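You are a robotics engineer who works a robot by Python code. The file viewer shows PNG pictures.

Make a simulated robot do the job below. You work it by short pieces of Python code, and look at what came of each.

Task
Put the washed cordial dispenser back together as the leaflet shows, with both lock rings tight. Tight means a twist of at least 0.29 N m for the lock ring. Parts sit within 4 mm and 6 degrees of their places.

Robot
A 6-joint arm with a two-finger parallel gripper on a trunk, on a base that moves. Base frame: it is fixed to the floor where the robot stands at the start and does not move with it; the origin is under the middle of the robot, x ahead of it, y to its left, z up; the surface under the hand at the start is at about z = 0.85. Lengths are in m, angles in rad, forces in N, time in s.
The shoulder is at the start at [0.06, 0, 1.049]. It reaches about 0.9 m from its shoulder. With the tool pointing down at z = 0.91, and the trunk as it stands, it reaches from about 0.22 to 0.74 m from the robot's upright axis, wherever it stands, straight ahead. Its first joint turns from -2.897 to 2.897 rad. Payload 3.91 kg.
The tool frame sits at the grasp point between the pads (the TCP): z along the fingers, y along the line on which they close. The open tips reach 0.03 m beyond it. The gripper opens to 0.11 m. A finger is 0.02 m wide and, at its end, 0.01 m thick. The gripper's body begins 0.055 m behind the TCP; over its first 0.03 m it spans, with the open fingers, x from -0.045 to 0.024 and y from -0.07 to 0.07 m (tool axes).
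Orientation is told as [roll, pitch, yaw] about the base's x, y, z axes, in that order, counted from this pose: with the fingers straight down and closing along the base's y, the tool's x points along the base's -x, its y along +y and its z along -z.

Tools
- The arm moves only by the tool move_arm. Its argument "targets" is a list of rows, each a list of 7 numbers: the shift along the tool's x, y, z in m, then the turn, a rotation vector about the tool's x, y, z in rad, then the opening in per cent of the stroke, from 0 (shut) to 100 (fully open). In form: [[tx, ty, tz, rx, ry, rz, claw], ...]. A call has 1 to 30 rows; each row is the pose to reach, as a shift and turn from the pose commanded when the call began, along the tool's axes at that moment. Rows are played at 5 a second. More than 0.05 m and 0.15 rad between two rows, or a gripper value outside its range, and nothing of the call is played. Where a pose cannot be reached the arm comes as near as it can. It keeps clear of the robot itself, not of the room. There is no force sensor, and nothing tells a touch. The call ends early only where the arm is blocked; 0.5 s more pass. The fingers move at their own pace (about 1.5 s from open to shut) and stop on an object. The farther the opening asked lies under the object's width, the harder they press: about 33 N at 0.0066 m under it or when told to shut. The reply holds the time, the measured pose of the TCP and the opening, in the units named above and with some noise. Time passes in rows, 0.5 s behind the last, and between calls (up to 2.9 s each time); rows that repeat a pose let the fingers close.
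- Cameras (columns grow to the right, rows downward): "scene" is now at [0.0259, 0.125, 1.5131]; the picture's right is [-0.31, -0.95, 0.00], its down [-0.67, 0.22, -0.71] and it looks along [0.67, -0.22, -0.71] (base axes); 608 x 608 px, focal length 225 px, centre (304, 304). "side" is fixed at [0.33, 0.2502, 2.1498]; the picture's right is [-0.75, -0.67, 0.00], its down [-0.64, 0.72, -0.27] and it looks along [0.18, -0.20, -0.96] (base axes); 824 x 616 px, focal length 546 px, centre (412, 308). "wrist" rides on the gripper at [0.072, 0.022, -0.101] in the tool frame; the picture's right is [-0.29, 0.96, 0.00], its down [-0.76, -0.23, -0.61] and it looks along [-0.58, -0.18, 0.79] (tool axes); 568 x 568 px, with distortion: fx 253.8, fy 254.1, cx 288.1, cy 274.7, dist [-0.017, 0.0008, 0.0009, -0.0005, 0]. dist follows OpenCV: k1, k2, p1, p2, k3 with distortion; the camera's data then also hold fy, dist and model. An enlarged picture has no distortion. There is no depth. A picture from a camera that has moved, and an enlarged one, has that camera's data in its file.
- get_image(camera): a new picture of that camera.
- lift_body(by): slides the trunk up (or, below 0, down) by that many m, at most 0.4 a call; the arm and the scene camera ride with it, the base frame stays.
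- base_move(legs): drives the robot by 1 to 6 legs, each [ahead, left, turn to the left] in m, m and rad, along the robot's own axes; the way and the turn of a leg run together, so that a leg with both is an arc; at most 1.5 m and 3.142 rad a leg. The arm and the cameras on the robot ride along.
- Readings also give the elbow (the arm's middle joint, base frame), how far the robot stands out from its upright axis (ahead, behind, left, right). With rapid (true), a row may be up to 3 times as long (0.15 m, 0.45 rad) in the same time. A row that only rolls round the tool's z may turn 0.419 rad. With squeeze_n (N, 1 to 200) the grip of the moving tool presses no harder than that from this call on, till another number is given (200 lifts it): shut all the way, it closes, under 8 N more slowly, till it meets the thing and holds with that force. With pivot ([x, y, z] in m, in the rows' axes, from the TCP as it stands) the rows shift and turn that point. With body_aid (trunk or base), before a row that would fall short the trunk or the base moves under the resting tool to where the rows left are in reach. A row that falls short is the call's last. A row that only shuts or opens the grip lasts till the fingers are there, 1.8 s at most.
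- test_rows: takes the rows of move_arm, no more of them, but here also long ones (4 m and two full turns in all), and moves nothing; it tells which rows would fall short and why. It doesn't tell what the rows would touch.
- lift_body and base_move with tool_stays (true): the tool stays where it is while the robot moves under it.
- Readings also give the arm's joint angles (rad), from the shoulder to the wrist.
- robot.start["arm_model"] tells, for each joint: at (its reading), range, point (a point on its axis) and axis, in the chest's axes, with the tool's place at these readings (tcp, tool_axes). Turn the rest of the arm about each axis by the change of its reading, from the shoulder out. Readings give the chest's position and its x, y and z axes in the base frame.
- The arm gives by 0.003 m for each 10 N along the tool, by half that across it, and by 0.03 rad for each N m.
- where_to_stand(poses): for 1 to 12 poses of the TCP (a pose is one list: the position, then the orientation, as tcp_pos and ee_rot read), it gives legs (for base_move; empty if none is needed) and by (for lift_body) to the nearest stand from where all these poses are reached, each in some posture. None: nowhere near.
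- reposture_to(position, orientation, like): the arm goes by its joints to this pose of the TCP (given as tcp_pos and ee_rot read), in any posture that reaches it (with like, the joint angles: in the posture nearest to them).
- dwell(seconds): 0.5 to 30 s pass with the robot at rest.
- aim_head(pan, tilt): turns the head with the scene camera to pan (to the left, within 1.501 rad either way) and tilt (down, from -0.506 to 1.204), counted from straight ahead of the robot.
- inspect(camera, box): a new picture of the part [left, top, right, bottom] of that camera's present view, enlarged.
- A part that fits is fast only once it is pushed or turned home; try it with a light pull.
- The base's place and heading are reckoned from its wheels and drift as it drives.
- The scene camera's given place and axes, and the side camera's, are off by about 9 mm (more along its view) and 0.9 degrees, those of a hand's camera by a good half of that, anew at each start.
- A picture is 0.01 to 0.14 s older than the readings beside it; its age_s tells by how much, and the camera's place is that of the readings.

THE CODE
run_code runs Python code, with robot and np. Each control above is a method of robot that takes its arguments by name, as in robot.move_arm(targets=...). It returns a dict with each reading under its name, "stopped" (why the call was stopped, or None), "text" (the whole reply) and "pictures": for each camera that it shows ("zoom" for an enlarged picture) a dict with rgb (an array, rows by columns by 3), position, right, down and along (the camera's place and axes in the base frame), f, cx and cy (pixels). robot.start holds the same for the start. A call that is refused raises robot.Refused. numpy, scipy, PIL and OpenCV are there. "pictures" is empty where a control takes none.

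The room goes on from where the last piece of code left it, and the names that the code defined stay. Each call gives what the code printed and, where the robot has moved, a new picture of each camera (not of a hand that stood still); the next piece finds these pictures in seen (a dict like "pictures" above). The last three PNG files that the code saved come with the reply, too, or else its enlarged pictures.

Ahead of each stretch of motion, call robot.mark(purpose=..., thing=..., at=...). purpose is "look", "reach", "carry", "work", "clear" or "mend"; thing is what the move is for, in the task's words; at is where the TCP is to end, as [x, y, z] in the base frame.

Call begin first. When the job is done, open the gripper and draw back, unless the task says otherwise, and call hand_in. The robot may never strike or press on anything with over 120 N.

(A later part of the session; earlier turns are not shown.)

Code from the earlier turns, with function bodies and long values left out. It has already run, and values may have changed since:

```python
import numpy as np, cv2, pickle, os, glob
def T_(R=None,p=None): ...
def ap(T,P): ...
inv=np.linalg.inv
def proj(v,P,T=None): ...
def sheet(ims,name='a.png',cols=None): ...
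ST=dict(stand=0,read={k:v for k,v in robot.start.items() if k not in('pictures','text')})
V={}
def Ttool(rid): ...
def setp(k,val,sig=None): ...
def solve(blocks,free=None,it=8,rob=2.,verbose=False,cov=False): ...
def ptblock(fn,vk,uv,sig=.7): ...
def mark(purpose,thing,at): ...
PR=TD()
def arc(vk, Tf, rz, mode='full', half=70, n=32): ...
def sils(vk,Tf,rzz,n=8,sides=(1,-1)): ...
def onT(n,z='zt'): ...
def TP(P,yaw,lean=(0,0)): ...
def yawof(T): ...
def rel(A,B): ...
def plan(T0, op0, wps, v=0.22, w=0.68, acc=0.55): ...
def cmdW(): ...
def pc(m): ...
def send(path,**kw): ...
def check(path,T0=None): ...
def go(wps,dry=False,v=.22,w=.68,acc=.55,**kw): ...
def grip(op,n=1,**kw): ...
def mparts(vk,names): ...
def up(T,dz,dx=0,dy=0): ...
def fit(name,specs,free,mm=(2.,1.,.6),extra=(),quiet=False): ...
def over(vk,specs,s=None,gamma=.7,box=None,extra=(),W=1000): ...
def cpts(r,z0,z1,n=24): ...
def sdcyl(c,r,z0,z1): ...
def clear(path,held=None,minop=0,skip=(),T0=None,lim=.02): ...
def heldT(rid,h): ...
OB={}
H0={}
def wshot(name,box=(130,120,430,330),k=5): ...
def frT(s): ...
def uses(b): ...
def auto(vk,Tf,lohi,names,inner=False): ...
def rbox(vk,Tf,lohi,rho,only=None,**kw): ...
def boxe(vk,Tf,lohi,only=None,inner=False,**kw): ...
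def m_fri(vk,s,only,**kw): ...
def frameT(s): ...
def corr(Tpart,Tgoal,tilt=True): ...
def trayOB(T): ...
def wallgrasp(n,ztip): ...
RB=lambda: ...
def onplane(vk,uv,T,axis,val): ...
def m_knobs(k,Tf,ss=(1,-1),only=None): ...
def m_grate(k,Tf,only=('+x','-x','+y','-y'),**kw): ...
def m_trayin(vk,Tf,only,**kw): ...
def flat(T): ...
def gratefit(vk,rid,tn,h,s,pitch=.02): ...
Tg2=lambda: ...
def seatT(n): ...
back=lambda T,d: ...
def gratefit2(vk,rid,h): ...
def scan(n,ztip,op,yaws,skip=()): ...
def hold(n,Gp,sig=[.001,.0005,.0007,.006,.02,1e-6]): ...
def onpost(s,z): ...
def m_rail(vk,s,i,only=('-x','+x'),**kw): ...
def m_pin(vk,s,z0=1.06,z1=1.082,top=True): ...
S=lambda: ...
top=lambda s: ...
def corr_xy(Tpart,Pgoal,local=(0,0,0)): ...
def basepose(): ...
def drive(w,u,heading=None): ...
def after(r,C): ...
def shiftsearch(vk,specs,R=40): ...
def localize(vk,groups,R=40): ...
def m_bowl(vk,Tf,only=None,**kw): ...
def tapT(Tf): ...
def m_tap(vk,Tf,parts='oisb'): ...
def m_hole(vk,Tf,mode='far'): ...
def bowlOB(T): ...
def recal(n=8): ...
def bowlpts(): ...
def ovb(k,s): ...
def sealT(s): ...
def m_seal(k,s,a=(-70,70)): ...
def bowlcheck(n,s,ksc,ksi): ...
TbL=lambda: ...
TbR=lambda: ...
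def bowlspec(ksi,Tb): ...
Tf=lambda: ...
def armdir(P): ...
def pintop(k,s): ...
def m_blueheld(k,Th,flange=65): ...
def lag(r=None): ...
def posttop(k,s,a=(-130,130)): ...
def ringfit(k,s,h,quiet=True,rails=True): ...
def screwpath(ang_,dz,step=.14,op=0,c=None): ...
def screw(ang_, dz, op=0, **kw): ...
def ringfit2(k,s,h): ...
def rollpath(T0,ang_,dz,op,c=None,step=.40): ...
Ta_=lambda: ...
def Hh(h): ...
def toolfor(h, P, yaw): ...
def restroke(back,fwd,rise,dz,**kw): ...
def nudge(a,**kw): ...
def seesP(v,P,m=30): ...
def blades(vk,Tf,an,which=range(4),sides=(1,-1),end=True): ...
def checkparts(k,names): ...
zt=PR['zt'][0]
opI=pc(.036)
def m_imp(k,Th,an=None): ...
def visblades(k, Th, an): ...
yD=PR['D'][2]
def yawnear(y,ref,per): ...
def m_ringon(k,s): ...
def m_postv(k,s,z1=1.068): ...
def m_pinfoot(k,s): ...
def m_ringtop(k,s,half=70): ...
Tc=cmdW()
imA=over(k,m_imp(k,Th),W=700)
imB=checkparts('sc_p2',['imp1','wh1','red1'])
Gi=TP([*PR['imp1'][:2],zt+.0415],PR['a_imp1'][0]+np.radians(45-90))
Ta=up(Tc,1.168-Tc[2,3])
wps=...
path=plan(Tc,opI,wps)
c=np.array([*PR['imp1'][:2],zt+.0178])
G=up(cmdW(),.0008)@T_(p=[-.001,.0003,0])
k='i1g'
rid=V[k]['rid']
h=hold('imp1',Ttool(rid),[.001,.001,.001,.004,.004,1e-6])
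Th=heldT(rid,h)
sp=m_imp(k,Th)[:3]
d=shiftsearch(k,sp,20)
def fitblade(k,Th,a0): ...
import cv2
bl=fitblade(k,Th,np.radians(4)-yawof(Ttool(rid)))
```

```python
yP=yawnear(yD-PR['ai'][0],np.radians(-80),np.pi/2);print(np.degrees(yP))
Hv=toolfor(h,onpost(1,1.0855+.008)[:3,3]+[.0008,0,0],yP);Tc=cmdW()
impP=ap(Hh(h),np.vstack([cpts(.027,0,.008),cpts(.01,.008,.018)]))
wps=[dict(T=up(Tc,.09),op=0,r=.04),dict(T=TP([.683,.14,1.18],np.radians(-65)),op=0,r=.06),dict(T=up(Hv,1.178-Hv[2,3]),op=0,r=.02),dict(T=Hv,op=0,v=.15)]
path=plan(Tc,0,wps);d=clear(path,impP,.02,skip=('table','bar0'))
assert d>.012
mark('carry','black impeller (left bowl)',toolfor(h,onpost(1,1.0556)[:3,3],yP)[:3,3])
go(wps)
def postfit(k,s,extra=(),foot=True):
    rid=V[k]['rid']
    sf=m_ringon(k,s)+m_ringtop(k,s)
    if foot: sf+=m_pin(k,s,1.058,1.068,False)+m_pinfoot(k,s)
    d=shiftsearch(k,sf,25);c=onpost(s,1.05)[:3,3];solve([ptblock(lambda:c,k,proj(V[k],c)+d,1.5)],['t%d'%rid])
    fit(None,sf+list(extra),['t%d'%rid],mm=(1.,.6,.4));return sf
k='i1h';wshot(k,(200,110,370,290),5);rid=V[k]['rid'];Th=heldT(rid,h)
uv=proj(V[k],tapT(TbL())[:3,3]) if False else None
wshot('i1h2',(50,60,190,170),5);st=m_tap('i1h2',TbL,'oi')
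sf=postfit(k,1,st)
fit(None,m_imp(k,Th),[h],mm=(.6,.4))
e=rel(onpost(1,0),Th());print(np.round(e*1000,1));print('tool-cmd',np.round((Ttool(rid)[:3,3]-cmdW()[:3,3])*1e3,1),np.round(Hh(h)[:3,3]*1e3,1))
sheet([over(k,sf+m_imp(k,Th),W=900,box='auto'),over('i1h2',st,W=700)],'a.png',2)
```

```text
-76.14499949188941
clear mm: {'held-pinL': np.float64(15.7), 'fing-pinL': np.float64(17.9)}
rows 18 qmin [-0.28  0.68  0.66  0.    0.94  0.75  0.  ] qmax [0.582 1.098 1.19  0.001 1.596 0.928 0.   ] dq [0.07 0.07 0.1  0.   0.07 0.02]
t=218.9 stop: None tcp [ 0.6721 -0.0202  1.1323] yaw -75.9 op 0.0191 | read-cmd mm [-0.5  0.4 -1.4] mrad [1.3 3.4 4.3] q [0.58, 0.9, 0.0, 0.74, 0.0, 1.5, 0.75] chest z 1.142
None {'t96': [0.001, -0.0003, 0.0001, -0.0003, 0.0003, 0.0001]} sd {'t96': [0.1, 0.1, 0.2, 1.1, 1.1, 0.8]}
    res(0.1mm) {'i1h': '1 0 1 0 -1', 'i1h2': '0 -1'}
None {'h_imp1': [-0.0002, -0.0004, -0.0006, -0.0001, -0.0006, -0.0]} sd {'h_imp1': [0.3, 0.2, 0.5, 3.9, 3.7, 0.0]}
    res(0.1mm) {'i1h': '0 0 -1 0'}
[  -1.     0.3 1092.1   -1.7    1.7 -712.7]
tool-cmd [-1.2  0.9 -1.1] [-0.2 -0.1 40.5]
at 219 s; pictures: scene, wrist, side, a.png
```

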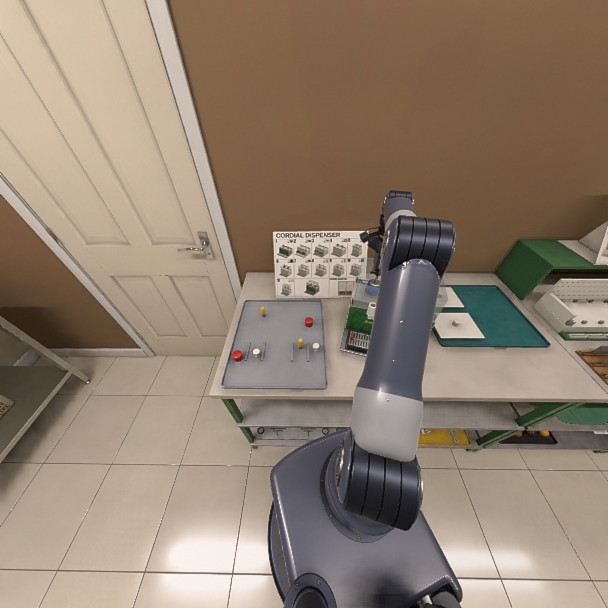

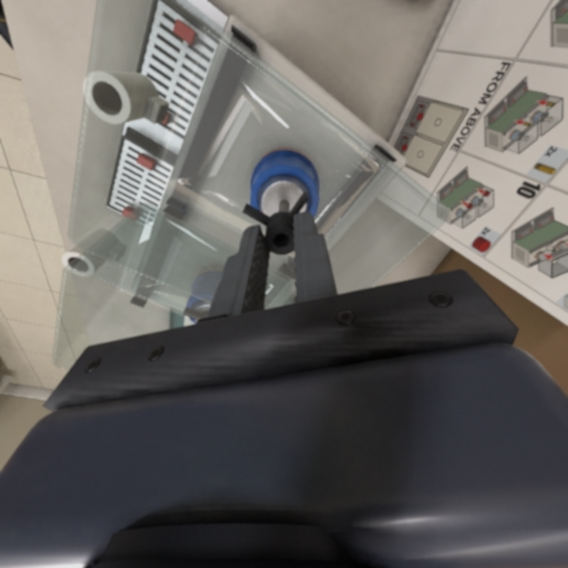

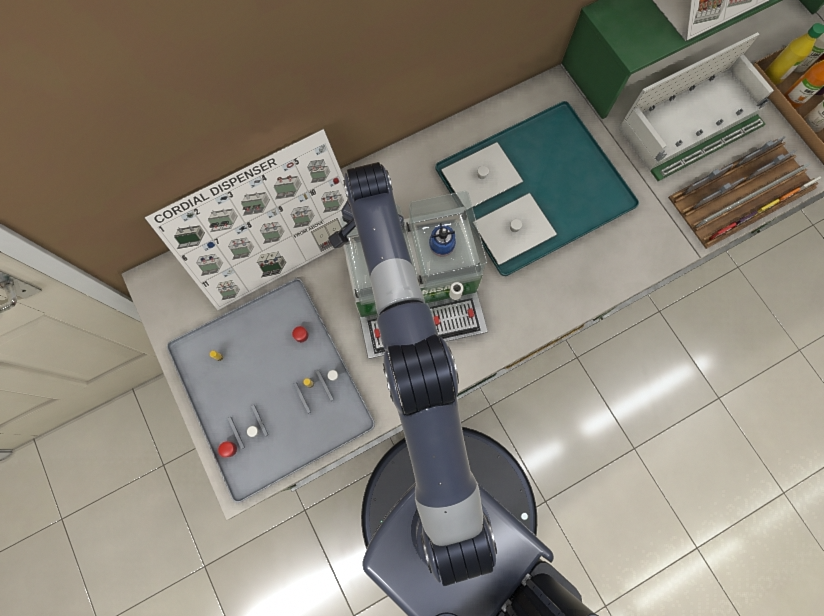

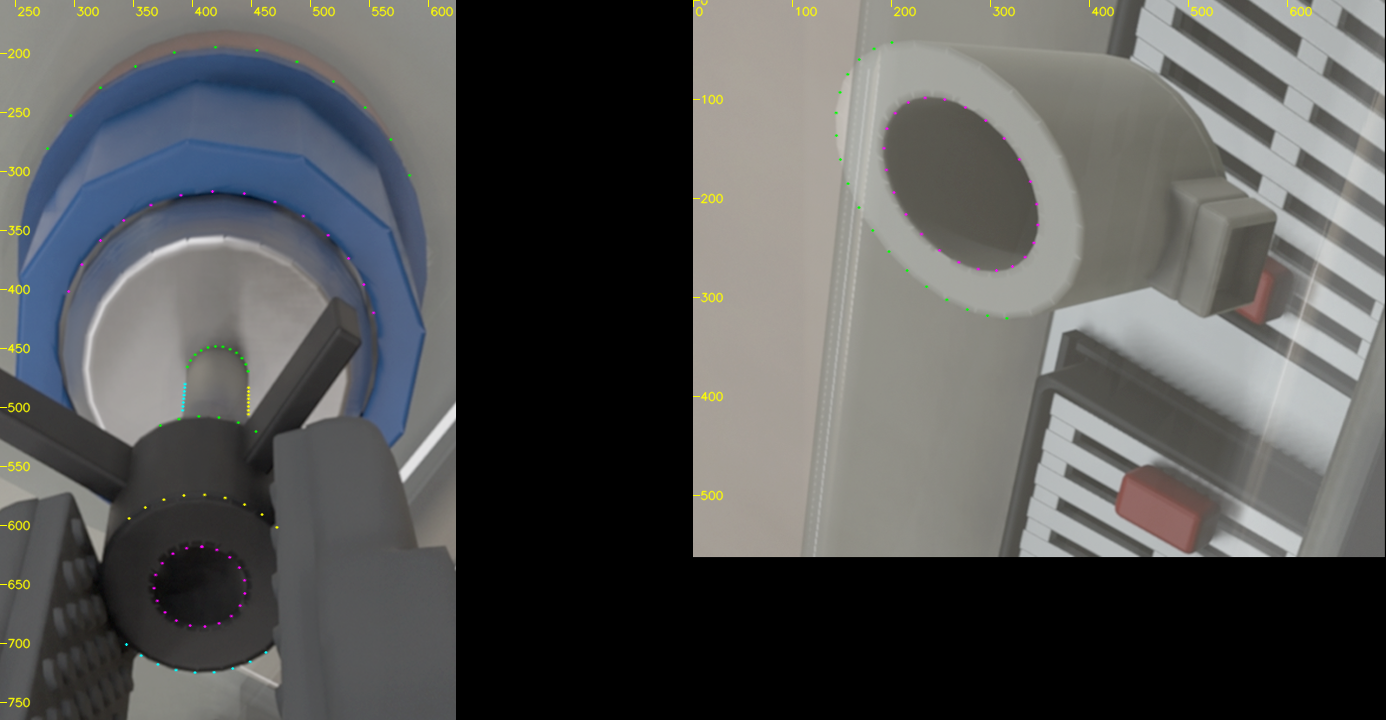

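```python
l0=lag()
T1=corr_xy(Th(),onpost(1,1.0885)[:3,3]);T2=up(T1,-.010)
go([dict(T=T1,op=0,r=.001,v=.05),dict(T=T2,op=0,v=.04)])
l1=lag();k='i1i';wshot(k,(220,160,350,290),6);rid=V[k]['rid'];Th=heldT(rid,h)
d=shiftsearch(k,m_imp(k,Th),20);print('lag',l0,l1,'slip px',d)
if l1-l0<.0028 and np.abs(d).max()<=3:
    go([dict(T=up(cmdW(),-.0230),op=0,v=.07)]);print('lag',lag())
    k='i1j';wshot(k,(210,140,360,300),5);rid=V[k]['rid'];Th=heldT(rid,h)
    sf=m_ringon(k,1)+m_ringtop(k,1,25)+pintop(k,1)+m_pin(k,1,1.077,1.082,False)
    d=shiftsearch(k,sf,20);c=onpost(1,1.07)[:3,3];solve([ptblock(lambda:c,k,proj(V[k],c)+d,1.5)],['t%d'%rid])
    fit(None,sf,['t%d'%rid],mm=(.8,.5));fit(None,m_imp(k,Th)[1:],[h],mm=(.8,.4))
    print(np.round(rel(onpost(1,0),Th())*1000,1),np.round(Hh(h)[:3,3]*1e3,1))
    sheet([over(k,sf+m_imp(k,Th),W=900)],'a.png',1)
else: sheet([over(k,m_imp(k,Th),W=900)],'a.png',1)
```

```text
move mm [ 0.6 -0.8 -3.6]
rows 3 qmin [0.58 0.91 0.74 0.   1.47 0.76 0.  ] qmax [0.579 0.914 0.755 0.    1.495 0.758 0.   ] dq [0.   0.   0.01 0.   0.01 0.  ]
t=219.8 stop: None tcp [ 0.6727 -0.0213  1.12  ] yaw -75.9 op 0.0191 | read-cmd mm [-0.6  0.1 -0.1] mrad [1.3 3.4 4.3] q [0.58, 0.92, 0.0, 0.75, 0.0, 1.47, 0.75] chest z 1.142
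lag -0.0006968162063338834 0.00011100925515661331 slip px [1. 0.]
rows 3 qmin [0.58 0.92 0.77 0.   1.42 0.76 0.  ] qmax [0.579 0.931 0.794 0.    1.456 0.758 0.   ] dq [0.   0.01 0.02 0.   0.03 0.  ]
t=220.8 stop: None tcp [ 0.6731 -0.0207  1.0961] yaw -75.9 op 0.0191 | read-cmd mm [-0.1  0.7 -1. ] mrad [1.3 3.4 4.3] q [0.58, 0.93, 0.0, 0.79, 0.0, 1.42, 0.75] chest z 1.142
lag 0.000203618446616316
None {'t98': [0.0012, -0.0002, 0.0003, -0.0003, 0.0002, -0.0]} sd {'t98': [0.2, 0.1, 0.4, 1.1, 1.1, 1.2]}
    res(0.1mm) {'i1j': '1 0 -1 0 1'}
None {'h_imp1': [-0.0001, -0.0004, -0.0005, 0.0006, 0.0, -0.0]} sd {'h_imp1': [0.3, 0.2, 0.6, 3.9, 3.7, 0.0]}
    res(0.1mm) {'i1j': '1 1 0'}
[   0.6    0.  1056.4   -0.5    1.2 -713.6] [-0.3 -0.  40.4]
at 221 s; pictures: scene, wrist, side, a.png
```

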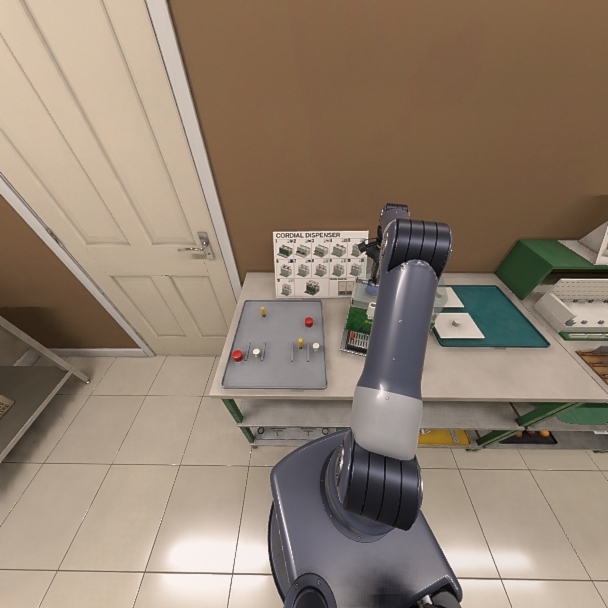

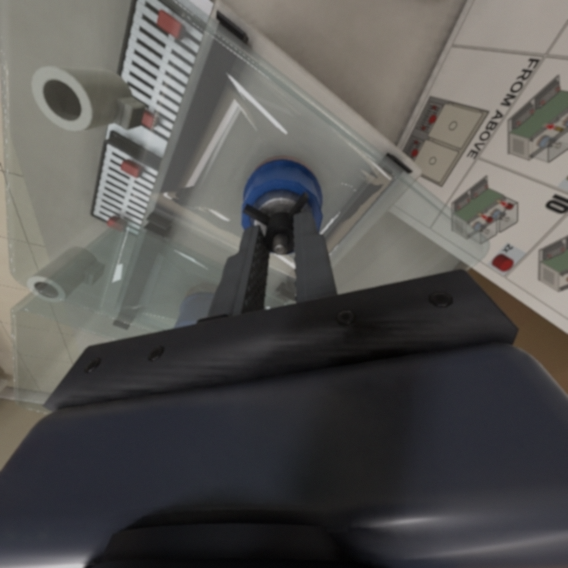

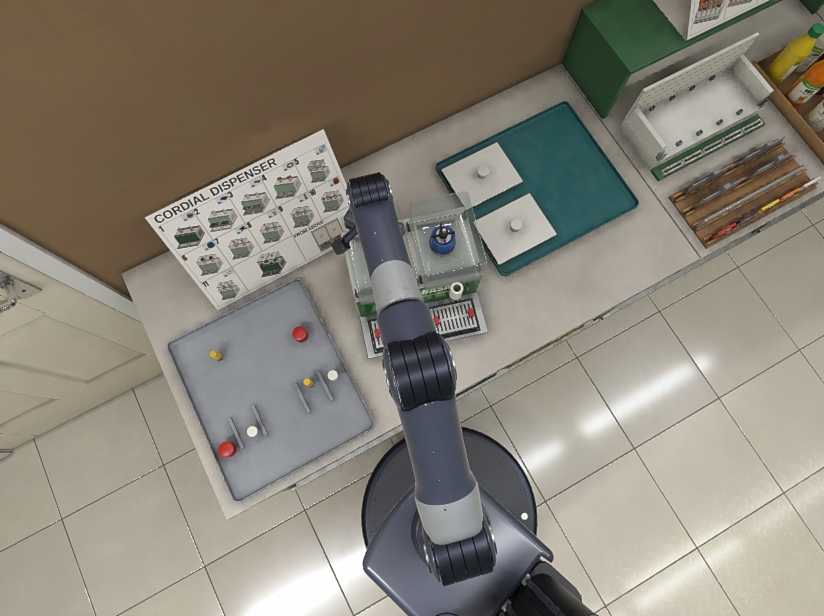

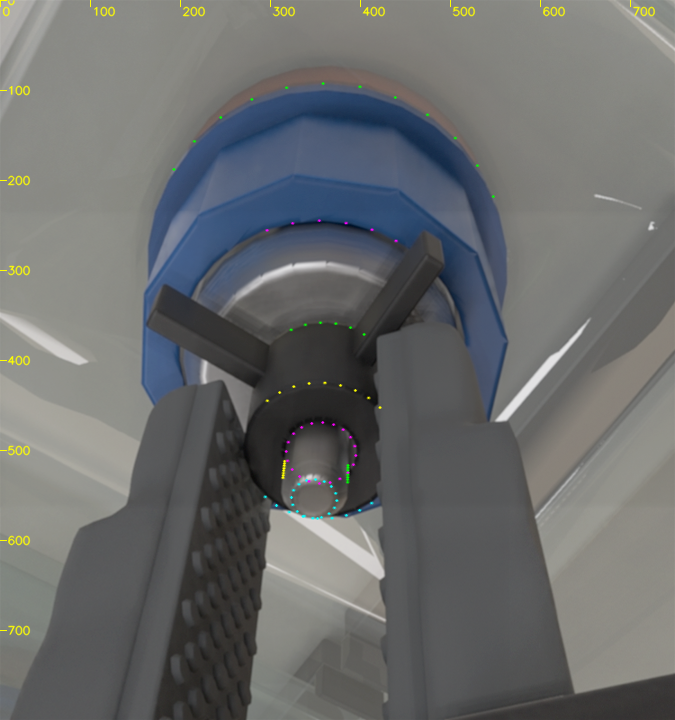

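```python
Tc=cmdW()
mark('clear','black impeller (left bowl)',up(Tc,.07)[:3,3])
opW=pc(.040)
grip(opW,squeeze_n=200)
k='i1k';wshot(k,(210,140,360,300),5);rid=V[k]['rid']
sf=m_ringon(k,1)+m_ringtop(k,1,25)+pintop(k,1)+m_pin(k,1,1.077,1.082,False)
d=shiftsearch(k,sf,20);c=onpost(1,1.07)[:3,3];solve([ptblock(lambda:c,k,proj(V[k],c)+d,1.5)],['t%d'%rid]);fit(None,sf,['t%d'%rid],mm=(.8,.5))
setp('pz',[0,0,1.0556],[.0003,.0003,.003]);Tp=lambda s=1:up(onpost(s,0),PR['pz'][2],PR['pz'][0],PR['pz'][1])
fit(None,m_imp(k,Tp)[2:],['pz'],mm=(.8,.4))
imA=over(k,sf+m_imp(k,Tp),W=700)
OB['impL']=sdcyl(onpost(1,0)[:3,3],.026,1.0556,1.064);OB['hubL']=sdcyl(onpost(1,0)[:3,3],.010,1.0556,1.0734)
imB=checkparts('sc_p3',['wh2','wh1','yel2'])
ST['cmd']=T_(p=[-.0009,.0003,-.001])@ST['cmd'];Tc=cmdW()
Gw=TP([*PR['wh2'][:2],zt+.053],np.radians(-70))
Ta=up(Tc,1.168-Tc[2,3])
wps=[dict(T=Ta,op=opW,r=.02),dict(T=TP([.625,.125,1.172],np.radians(-72)),op=opW,r=.05),dict(T=up(Gw,.09),op=opW,r=.05),dict(T=Gw,op=opW,v=.15)]
path=plan(Tc,opW,wps);print(len(path));print(check(path));print(clear(path,None,0,skip=('wh2',)))
sheet([imA,imB],'a.png',2)
```

```text
t=221.6 stop: None tcp [ 0.6732 -0.0208  1.0961] yaw -75.9 op 0.04 | read-cmd mm [ 0.   0.6 -1. ] mrad [2.2 3.6 4.3] q [0.58, 0.93, 0.0, 0.79, 0.0, 1.42, 0.75] chest z 1.142
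None {'t99': [0.0009, -0.0001, 0.0004, -0.0003, 0.0001, -0.0]} sd {'t99': [0.2, 0.1, 0.4, 1.1, 1.1, 1.2]}
    res(0.1mm) {'i1k': '0 0 0 0 1'}
None {'pz': [0.0, 0.0001, 1.055]} sd {'pz': [0.2, 0.3, 0.7]}
    res(0.1mm) {'i1k': '1 -1'}
wh2 [0. 0.] | wh1 [ 0. -1.] | yel2 [ 0. -1.] | 
15
rows 15 qmin [ 0.16  0.55  0.73 -0.    0.61  0.76  0.  ] qmax [0.579 0.92  1.677 0.    1.559 1.071 0.   ] dq [0.06 0.1  0.17 0.   0.11 0.04]
True
clear mm: {'fing-impL': np.float64(5.5), 'fing-hubL': np.float64(9.7), 'fing-postL': np.float64(14.0), 'fing-rim': np.float64(14.1), 'fing-bar3': np.float64(15.0), 'fing-pinL': np.float64(15.1)}
0.0055141478326163895
at 222 s; pictures: scene, wrist, side, a.png
```

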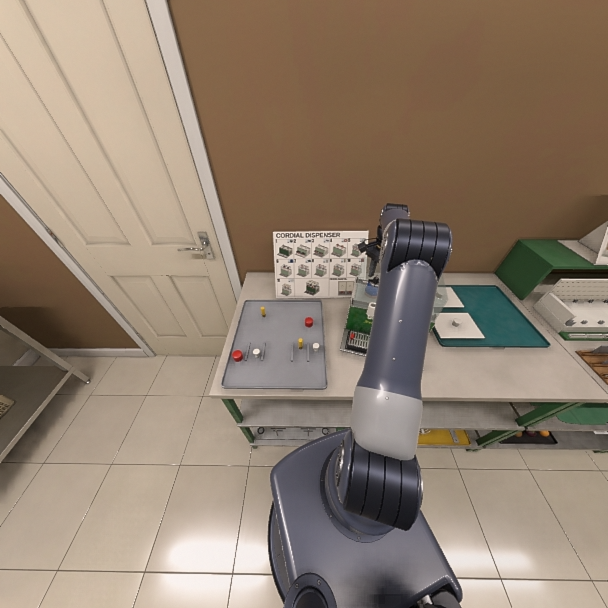

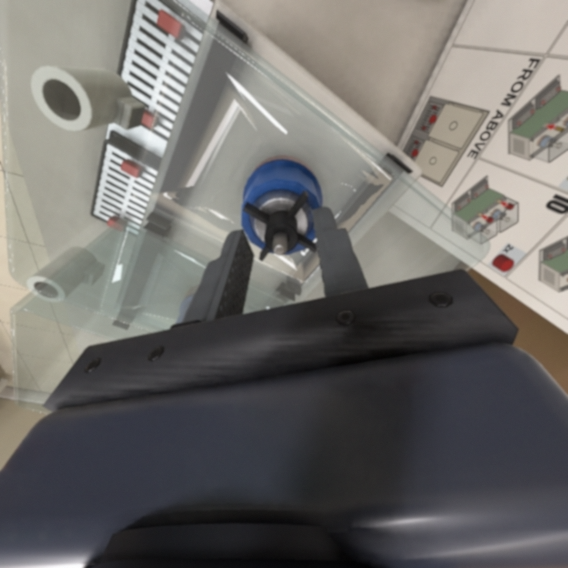

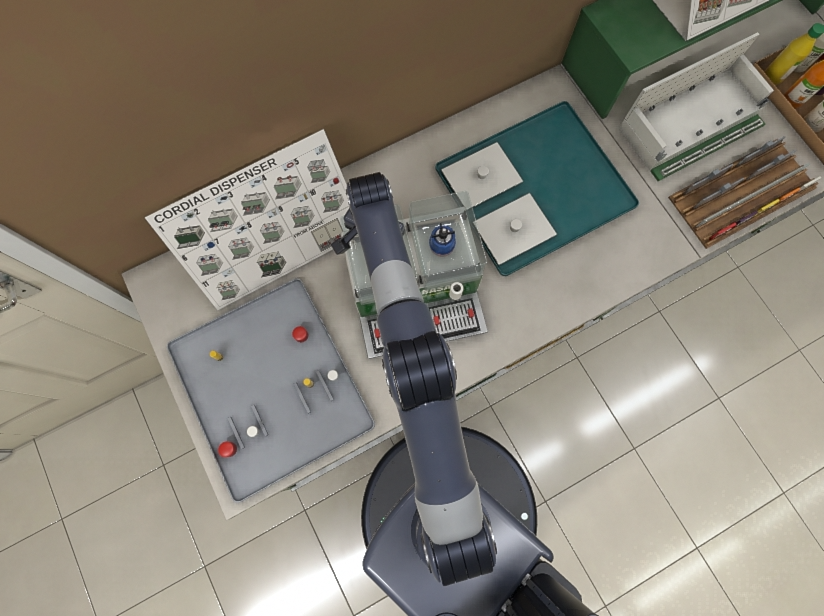

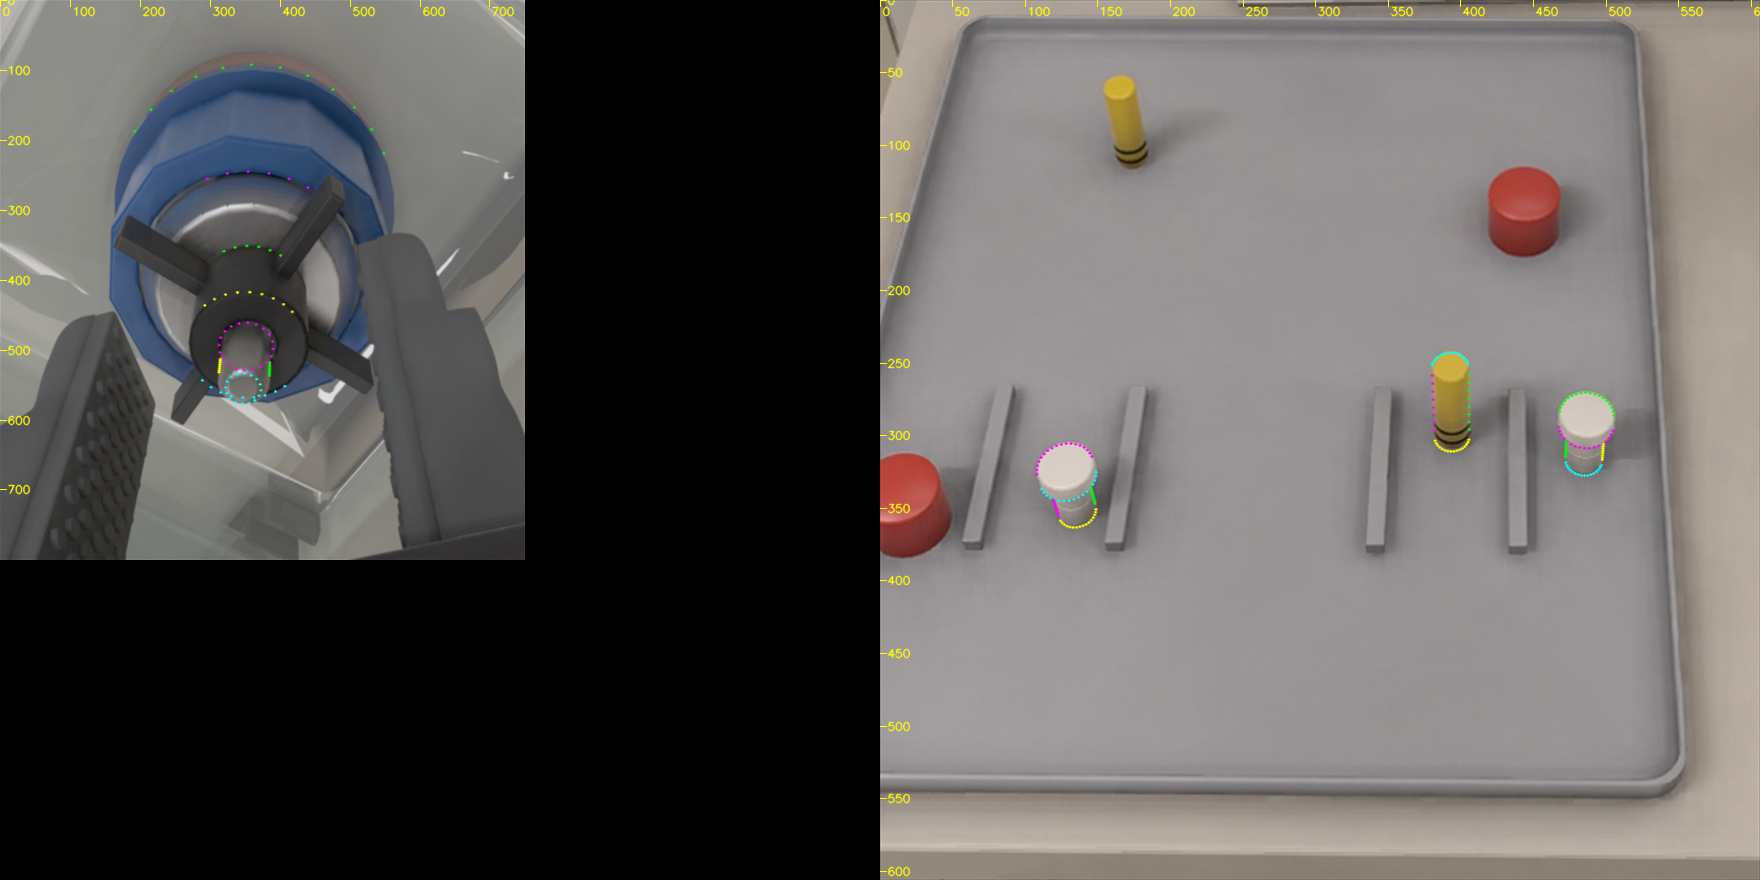

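```python
mark('reach','white cap',Gw[:3,3])
go(wps)
def atpart(k,n,box=(200,130,370,300),ztop=.03):
    wshot(k,box,5);rid=V[k]['rid']
    sp=mparts(k,[n]);d=shiftsearch(k,sp,30);print(d)
    c=np.array([*PR[n][:2],zt+ztop]);solve([ptblock(lambda:c,k,proj(V[k],c)+d,1.5)],['t%d'%rid])
    fit(None,sp,['t%d'%rid],mm=(.8,.5));p=(inv(Ttool(rid))@onT(n)())[:3,3]
    print('part in tool',np.round(p*1e3,1),'tool-cmd',np.round((Ttool(rid)[:3,3]-cmdW()[:3,3])*1e3,1))
    return p,over(k,sp,W=900)
p,im=atpart('w2a','wh2');sheet([im],'a.png',1)
```

```text
rows 15 qmin [ 0.16  0.55  0.73 -0.    0.61  0.76  0.  ] qmax [0.579 0.92  1.677 0.    1.559 1.071 0.   ] dq [0.06 0.1  0.17 0.   0.11 0.04]
t=225.6 stop: None tcp [0.5874 0.2382 0.9087] yaw -70.0 op 0.04 | read-cmd mm [ 1.1 -1.4  1.2] mrad [-5.1  2.5  0. ] q [0.16, 0.86, 0.0, 1.67, -0.01, 0.62, 1.08] chest z 1.144
[4. 5.]
None {'t100': [0.001, -0.0003, -0.0002, -0.0001, 0.0005, -0.0]} sd {'t100': [0.2, 0.1, 0.4, 1.2, 1.2, 1.2]}
    res(0.1mm) {'w2a': '0 -2 2 1 -1'}
part in tool [ 0.9 -0.1 54.5] tool-cmd [ 0.5 -0.5  1.5]
at 226 s; pictures: scene, wrist, side, a.png
```

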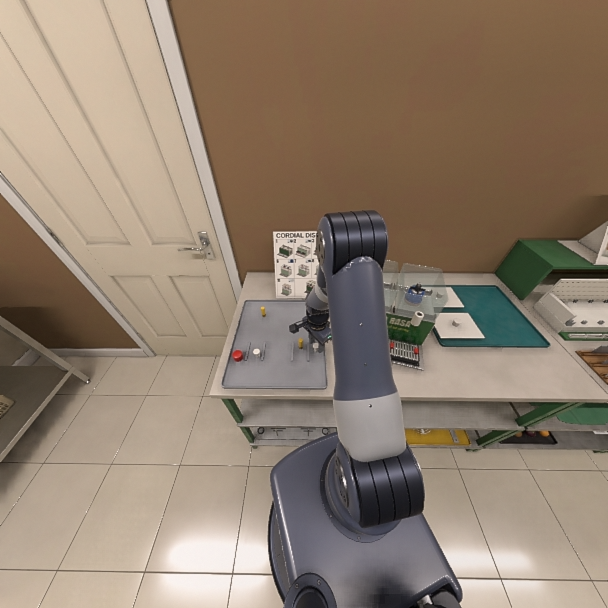

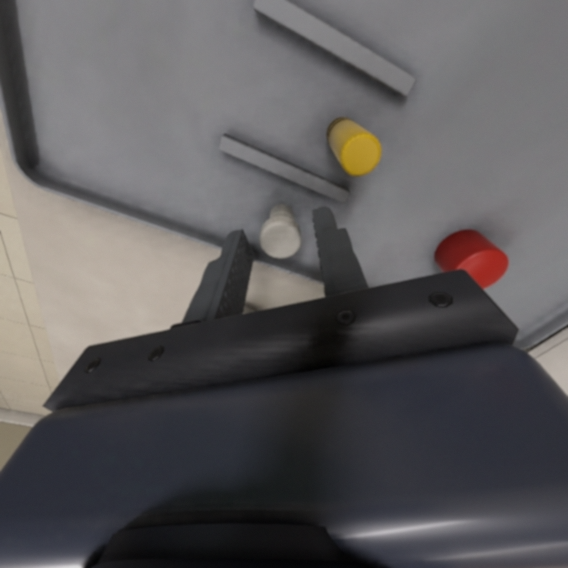

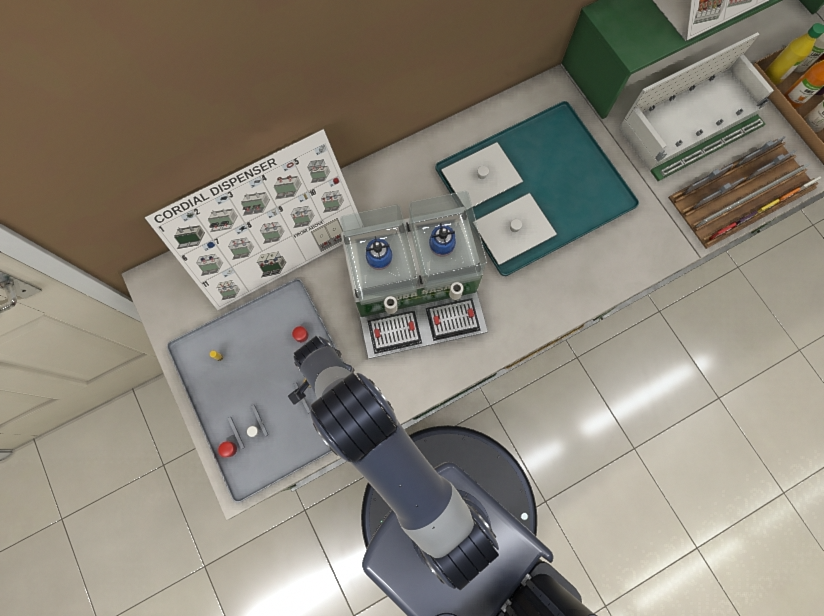

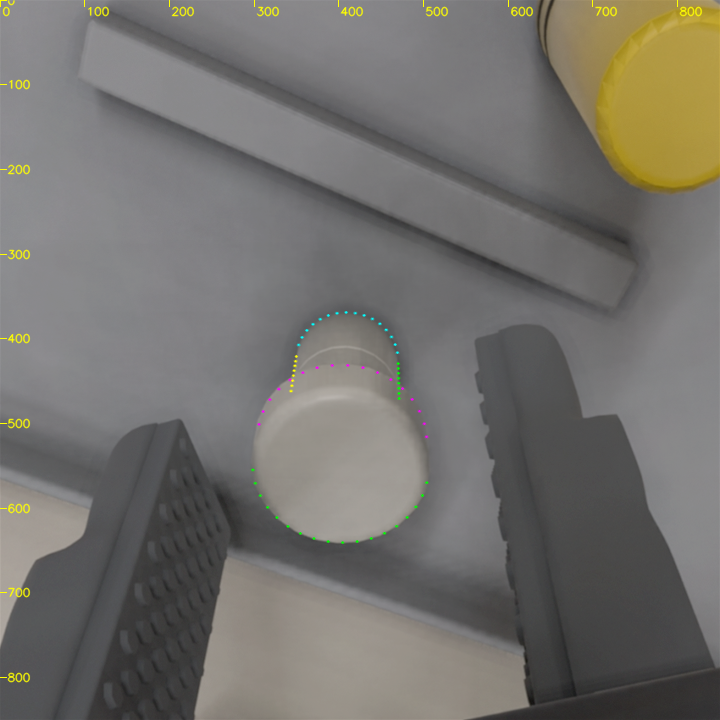

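```python
G=up(cmdW(),-.0015)
send([(G,pc(.033)),(G,0)],squeeze_n=30)
def m_wh(k,Th):
    S=lambda:PR['s_wh']
    return [arc(k,Th,lambda:(S()[0]-.0001,S()[1]-.0003),'far',50),arc(k,Th,lambda:(S()[3],0),'near',70)]+sils(k,Th,lambda:(S()[3],.002,.012))
def inhand(k,n,mf,zc,sig=[.001,.001,.001,.006,.01,1e-6],box=(220,160,350,290)):
    wshot(k,box,6);rid=V[k]['rid']
    h=hold(n,Ttool(rid),sig);Th=heldT(rid,h);sp=mf(k,Th)
    d=shiftsearch(k,sp,20);print(d)
    solve([ptblock(lambda:ap(Th(),[0,0,zc]),k,proj(V[k],ap(Th(),[0,0,zc]))+d,1.5)],[h])
    fit(None,sp,[h],mm=(.8,.4));print('in hand',np.round(Hh(h)[:3,3]*1e3,1))
    return h,over(k,sp,W=900)
h,im=inhand('w2g','wh2',m_wh,.015);sheet([im],'a.png',1)
```

```text
t=226.3 stop: None tcp [0.5885 0.2368 0.9068] yaw -70.0 op 0.022 | read-cmd mm [ 2.2 -2.9  0.8] mrad [-3.8  1.8  0. ] q [0.16, 0.86, 0.0, 1.67, -0.0, 0.62, 1.07] chest z 1.144
[10. 17.]
None {'h_wh2': [0.0019, 0.0005, 0.0005, -0.0008, -0.0011, 0.0]} sd {'h_wh2': [0.3, 0.1, 0.6, 5.1, 7.8, 0.0]}
    res(0.1mm) {'w2g': '0 0 0 0'}
in hand [ 0.6 -0.1 52.8]
at 226 s; pictures: scene, wrist, side, a.png
```

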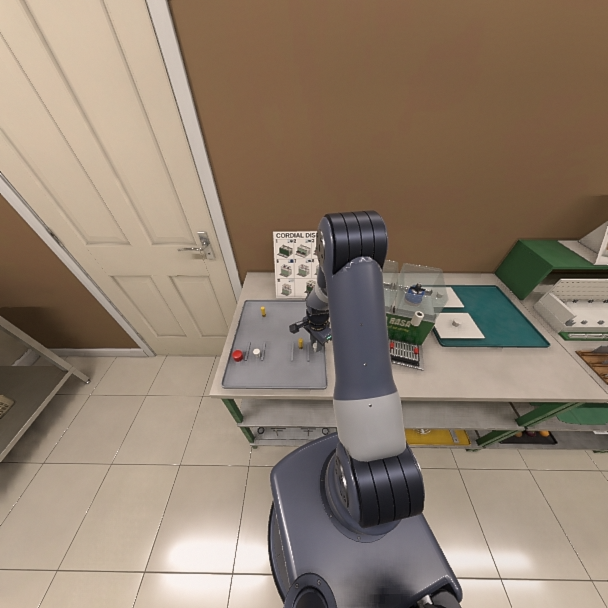

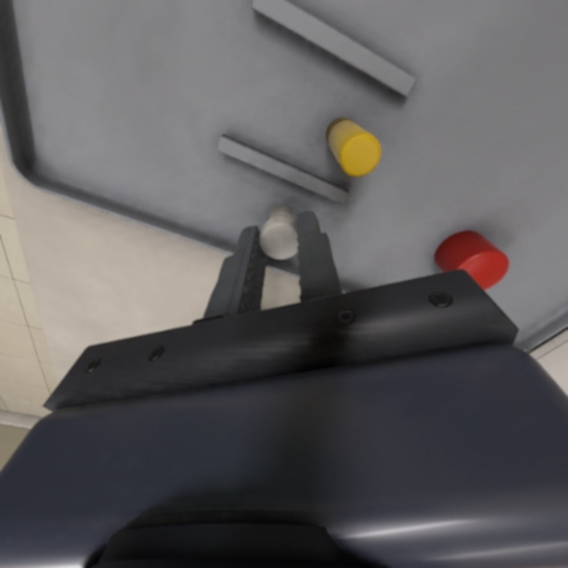

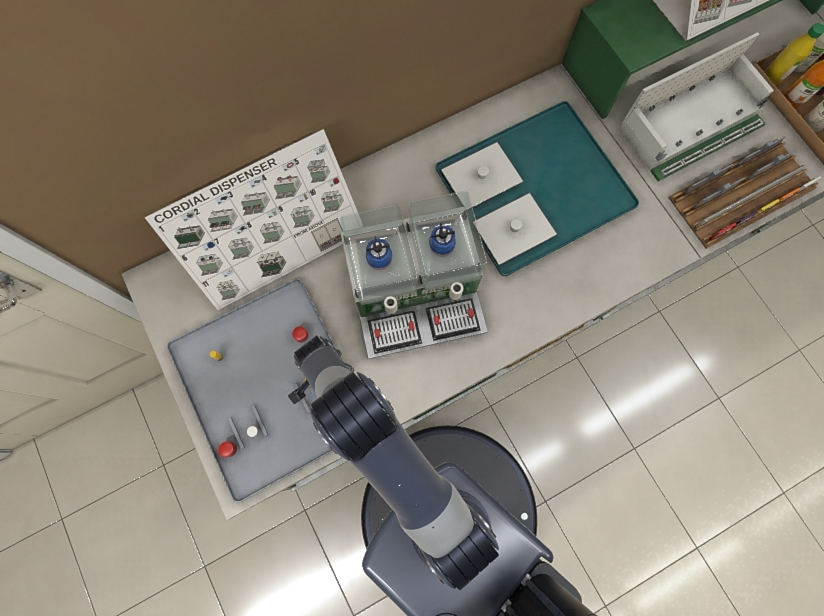

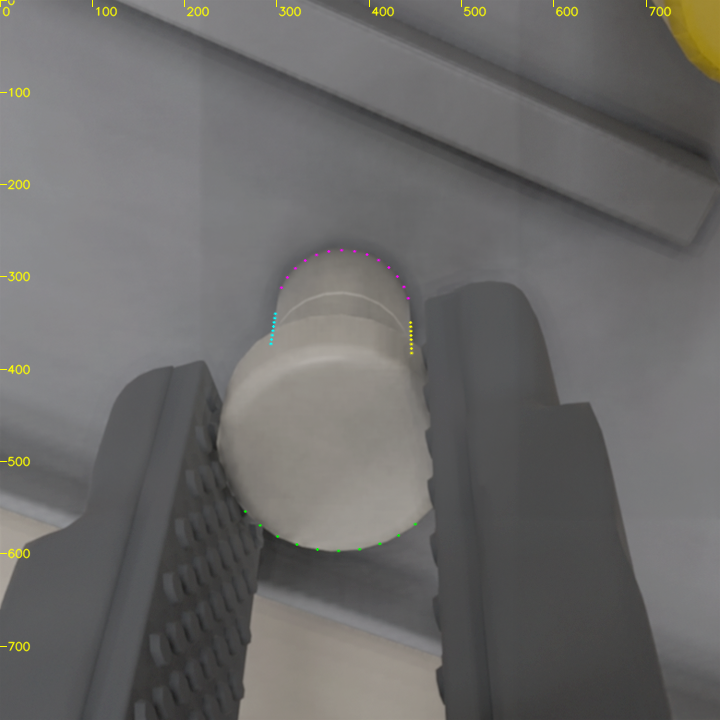

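```python
yP=np.radians(-80)
Hv=toolfor(h,onpost(-1,1.0855+.008)[:3,3],yP);Tc=cmdW()
whP=ap(Hh(h),np.vstack([cpts(.008,0,.027),cpts(.0117,.027,.034)]))
wps=[dict(T=up(Tc,.10),op=0,r=.05),dict(T=TP([.587,.135,1.188],np.radians(-74)),op=0,r=.05),dict(T=up(Hv,1.186-Hv[2,3]),op=0,r=.02),dict(T=Hv,op=0,v=.15)]
path=plan(Tc,0,wps);d=clear(path,whP,.022,skip=('table','bar3','rim','pinR'))
assert d>.012
mark('carry','white cap (right bowl)',toolfor(h,onpost(-1,1.0734)[:3,3],yP)[:3,3])
go(wps)
k='w2h';wshot(k,(200,110,370,290),5);rid=V[k]['rid'];Th=heldT(rid,h)
def autobox(k,P,r):
    v=V[k];Tn=v['Tn'];p=inv(Tn)@np.r_[P,1];u=288.1+253.8*p[0]/p[2];w=274.7+254.1*p[1]/p[2];R=r/p[2]*254*1.6
    return tuple(int(np.clip(x,0,568)) for x in(u-R,w-R,u+R,w+R))
b=autobox(k,ap(TbR(),[PR['s_tap'][0],0,.045]),.016);print(b)
wshot('w2h2',b,6);st=m_tap('w2h2',TbR,'oi')
sf=postfit(k,-1,st,foot=False)
fit(None,m_wh(k,Th),[h],mm=(.6,.4))
e=rel(onpost(-1,0),Th());print(np.round(e*1000,1));print('tool-cmd',np.round((Ttool(rid)[:3,3]-cmdW()[:3,3])*1e3,1),np.round(Hh(h)[:3,3]*1e3,1))
sheet([over(k,sf+m_wh(k,Th)+m_imp(k,lambda:onpost(-1,1.0553))[2:],W=900,box='auto'),over('w2h2',st,W=700)],'a.png',2)
```

```text
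clear mm: {'held-bowlR': np.float64(18.4), 'held-bowlL': np.float64(19.3)}
rows 16 qmin [0.16 0.45 0.58 0.   0.63 0.58 0.  ] qmax [0.821 0.941 1.678 0.001 1.653 1.068 0.   ] dq [0.08 0.11 0.18 0.   0.11 0.06]
t=230.6 stop: None tcp [ 0.5912 -0.1393  1.1471] yaw -80.1 op 0.022 | read-cmd mm [2.7 1.3 0.8] mrad [-0.3  2.  -1.4] q [0.82, 0.95, 0.0, 0.62, -0.0, 1.58, 0.59] chest z 1.143
(71, 71, 150, 151)
None {'t102': [0.0003, -0.0003, 0.0001, 0.0001, 0.0006, -0.0013]} sd {'t102': [0.1, 0.2, 0.2, 1.1, 1.1, 0.8]}
    res(0.1mm) {'w2h': '1 0', 'w2h2': '0 -1'}
None {'h_wh2': [0.0016, 0.0006, 0.0007, 0.0012, 0.0042, -0.0]} sd {'h_wh2': [0.3, 0.1, 0.6, 5.1, 7.8, 0.0]}
    res(0.1mm) {'w2h': '0 0 1 0'}
[   0.3    1.8 1094.8    0.9    4.2 -784.6]
tool-cmd [1.3 0.9 1. ] [ 1.  -0.  52.6]
at 231 s; pictures: scene, wrist, side, a.png
```

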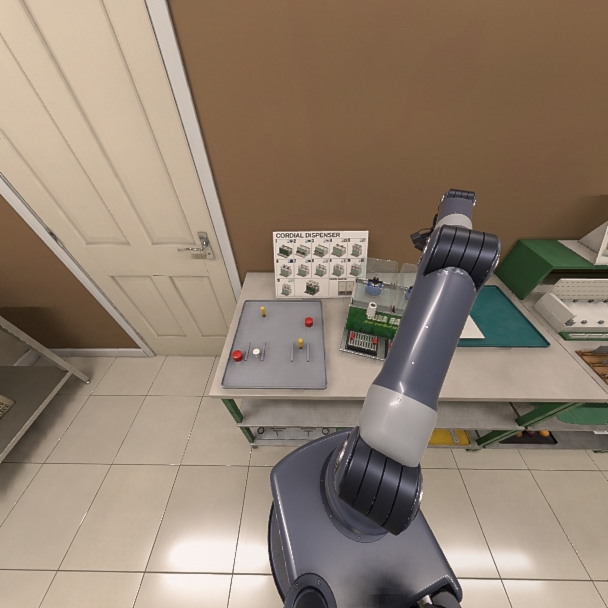

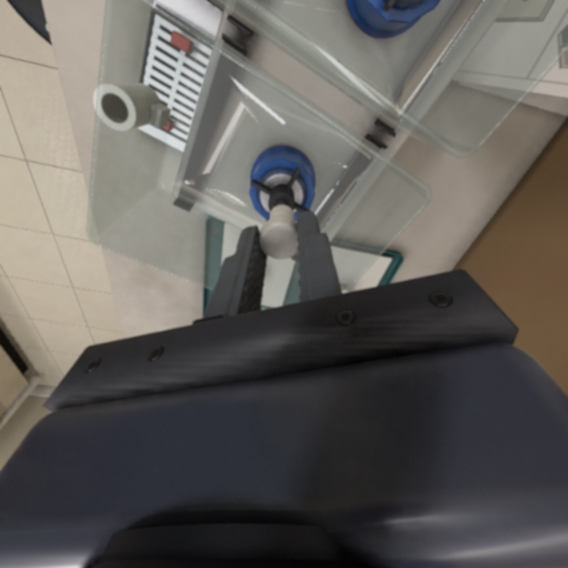

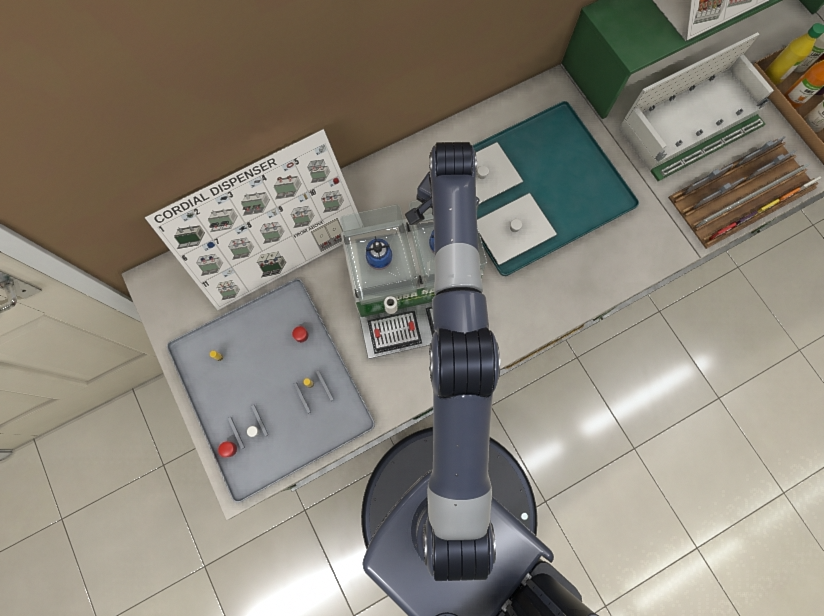

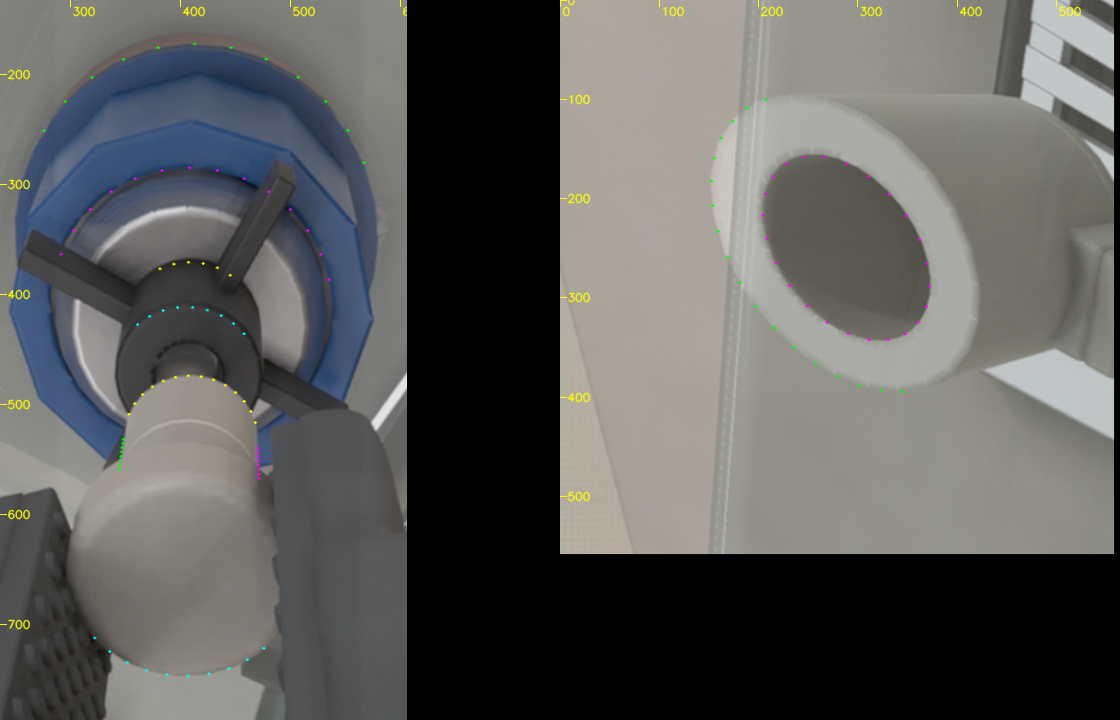

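```python
def capfit(k,s,h,mf=m_wh):
    wshot(k,(210,120,360,290),5);rid=V[k]['rid'];Th=heldT(rid,h)
    b=autobox(k,ap((TbL if s>0 else TbR)(),[PR['s_tap'][0],0,.045]),.016)
    wshot(k+'t',b,6);st=m_tap(k+'t',TbL if s>0 else TbR,'oi')
    sf=postfit(k,s,st,foot=False)
    hh='hh';H0[hh]=Hh(h);setp(hh,np.zeros(6),[.0007,.0003,.002,.005,.03,1e-6]);Th=heldT(rid,hh)
    fit(None,mf(k,Th),[hh],mm=(1.,.6,.4))
    print('part',np.round(rel(onpost(s,0),Th())*1000,1),'tool-cmd',np.round((Ttool(rid)[:3,3]-cmdW()[:3,3])*1e3,1),'slip',np.round(PR[hh]*1e3,1))
    return over(k,sf+mf(k,Th),W=900)
l0=lag()
T1=corr_xy(Th(),onpost(-1,1.089)[:3,3]);T2=up(T1,-.0105)
go([dict(T=T1,op=0,r=.001,v=.05),dict(T=T2,op=0,v=.04)])
print('lag',l0,lag())
sheet([capfit('w2i',-1,h)],'a.png',1)
```

```text
move mm [-1.3 -1.3 -5.8]
rows 3 qmin [0.82 0.95 0.64 0.   1.53 0.58 0.  ] qmax [0.823 0.951 0.66  0.    1.559 0.582 0.   ] dq [0.   0.   0.01 0.   0.02 0.  ]
t=231.4 stop: None tcp [ 0.5889 -0.1417  1.1332] yaw -80.1 op 0.022 | read-cmd mm [1.7 0.3 3.2] mrad [-2.3  1.7 -1.4] q [0.82, 0.95, 0.0, 0.66, -0.0, 1.53, 0.58] chest z 1.143
lag 0.0014142175234306276 0.0029766957596402133
None {'t103': [0.0009, 0.0001, 0.0001, 0.0, 0.0006, -0.0011]} sd {'t103': [0.1, 0.2, 0.2, 1.1, 1.1, 0.8]}
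    res(0.1mm) {'w2i': '1 0', 'w2it': '0 -1'}
None {'hh': [0.0004, -0.0, -0.0004, 0.0014, -0.0053, 0.0]} sd {'hh': [0.3, 0.1, 0.8, 4.5, 12.6, 0.0]}
    res(0.1mm) {'w2i': '0 0 1 -1'}
part [   0.    -0.2 1080.     0.2   -4.  -785.2] tool-cmd [1.1 1.3 3. ] slip [ 0.4 -0.  -0.4  1.4 -5.3  0. ]
at 231 s; pictures: scene, wrist, side, a.png
```

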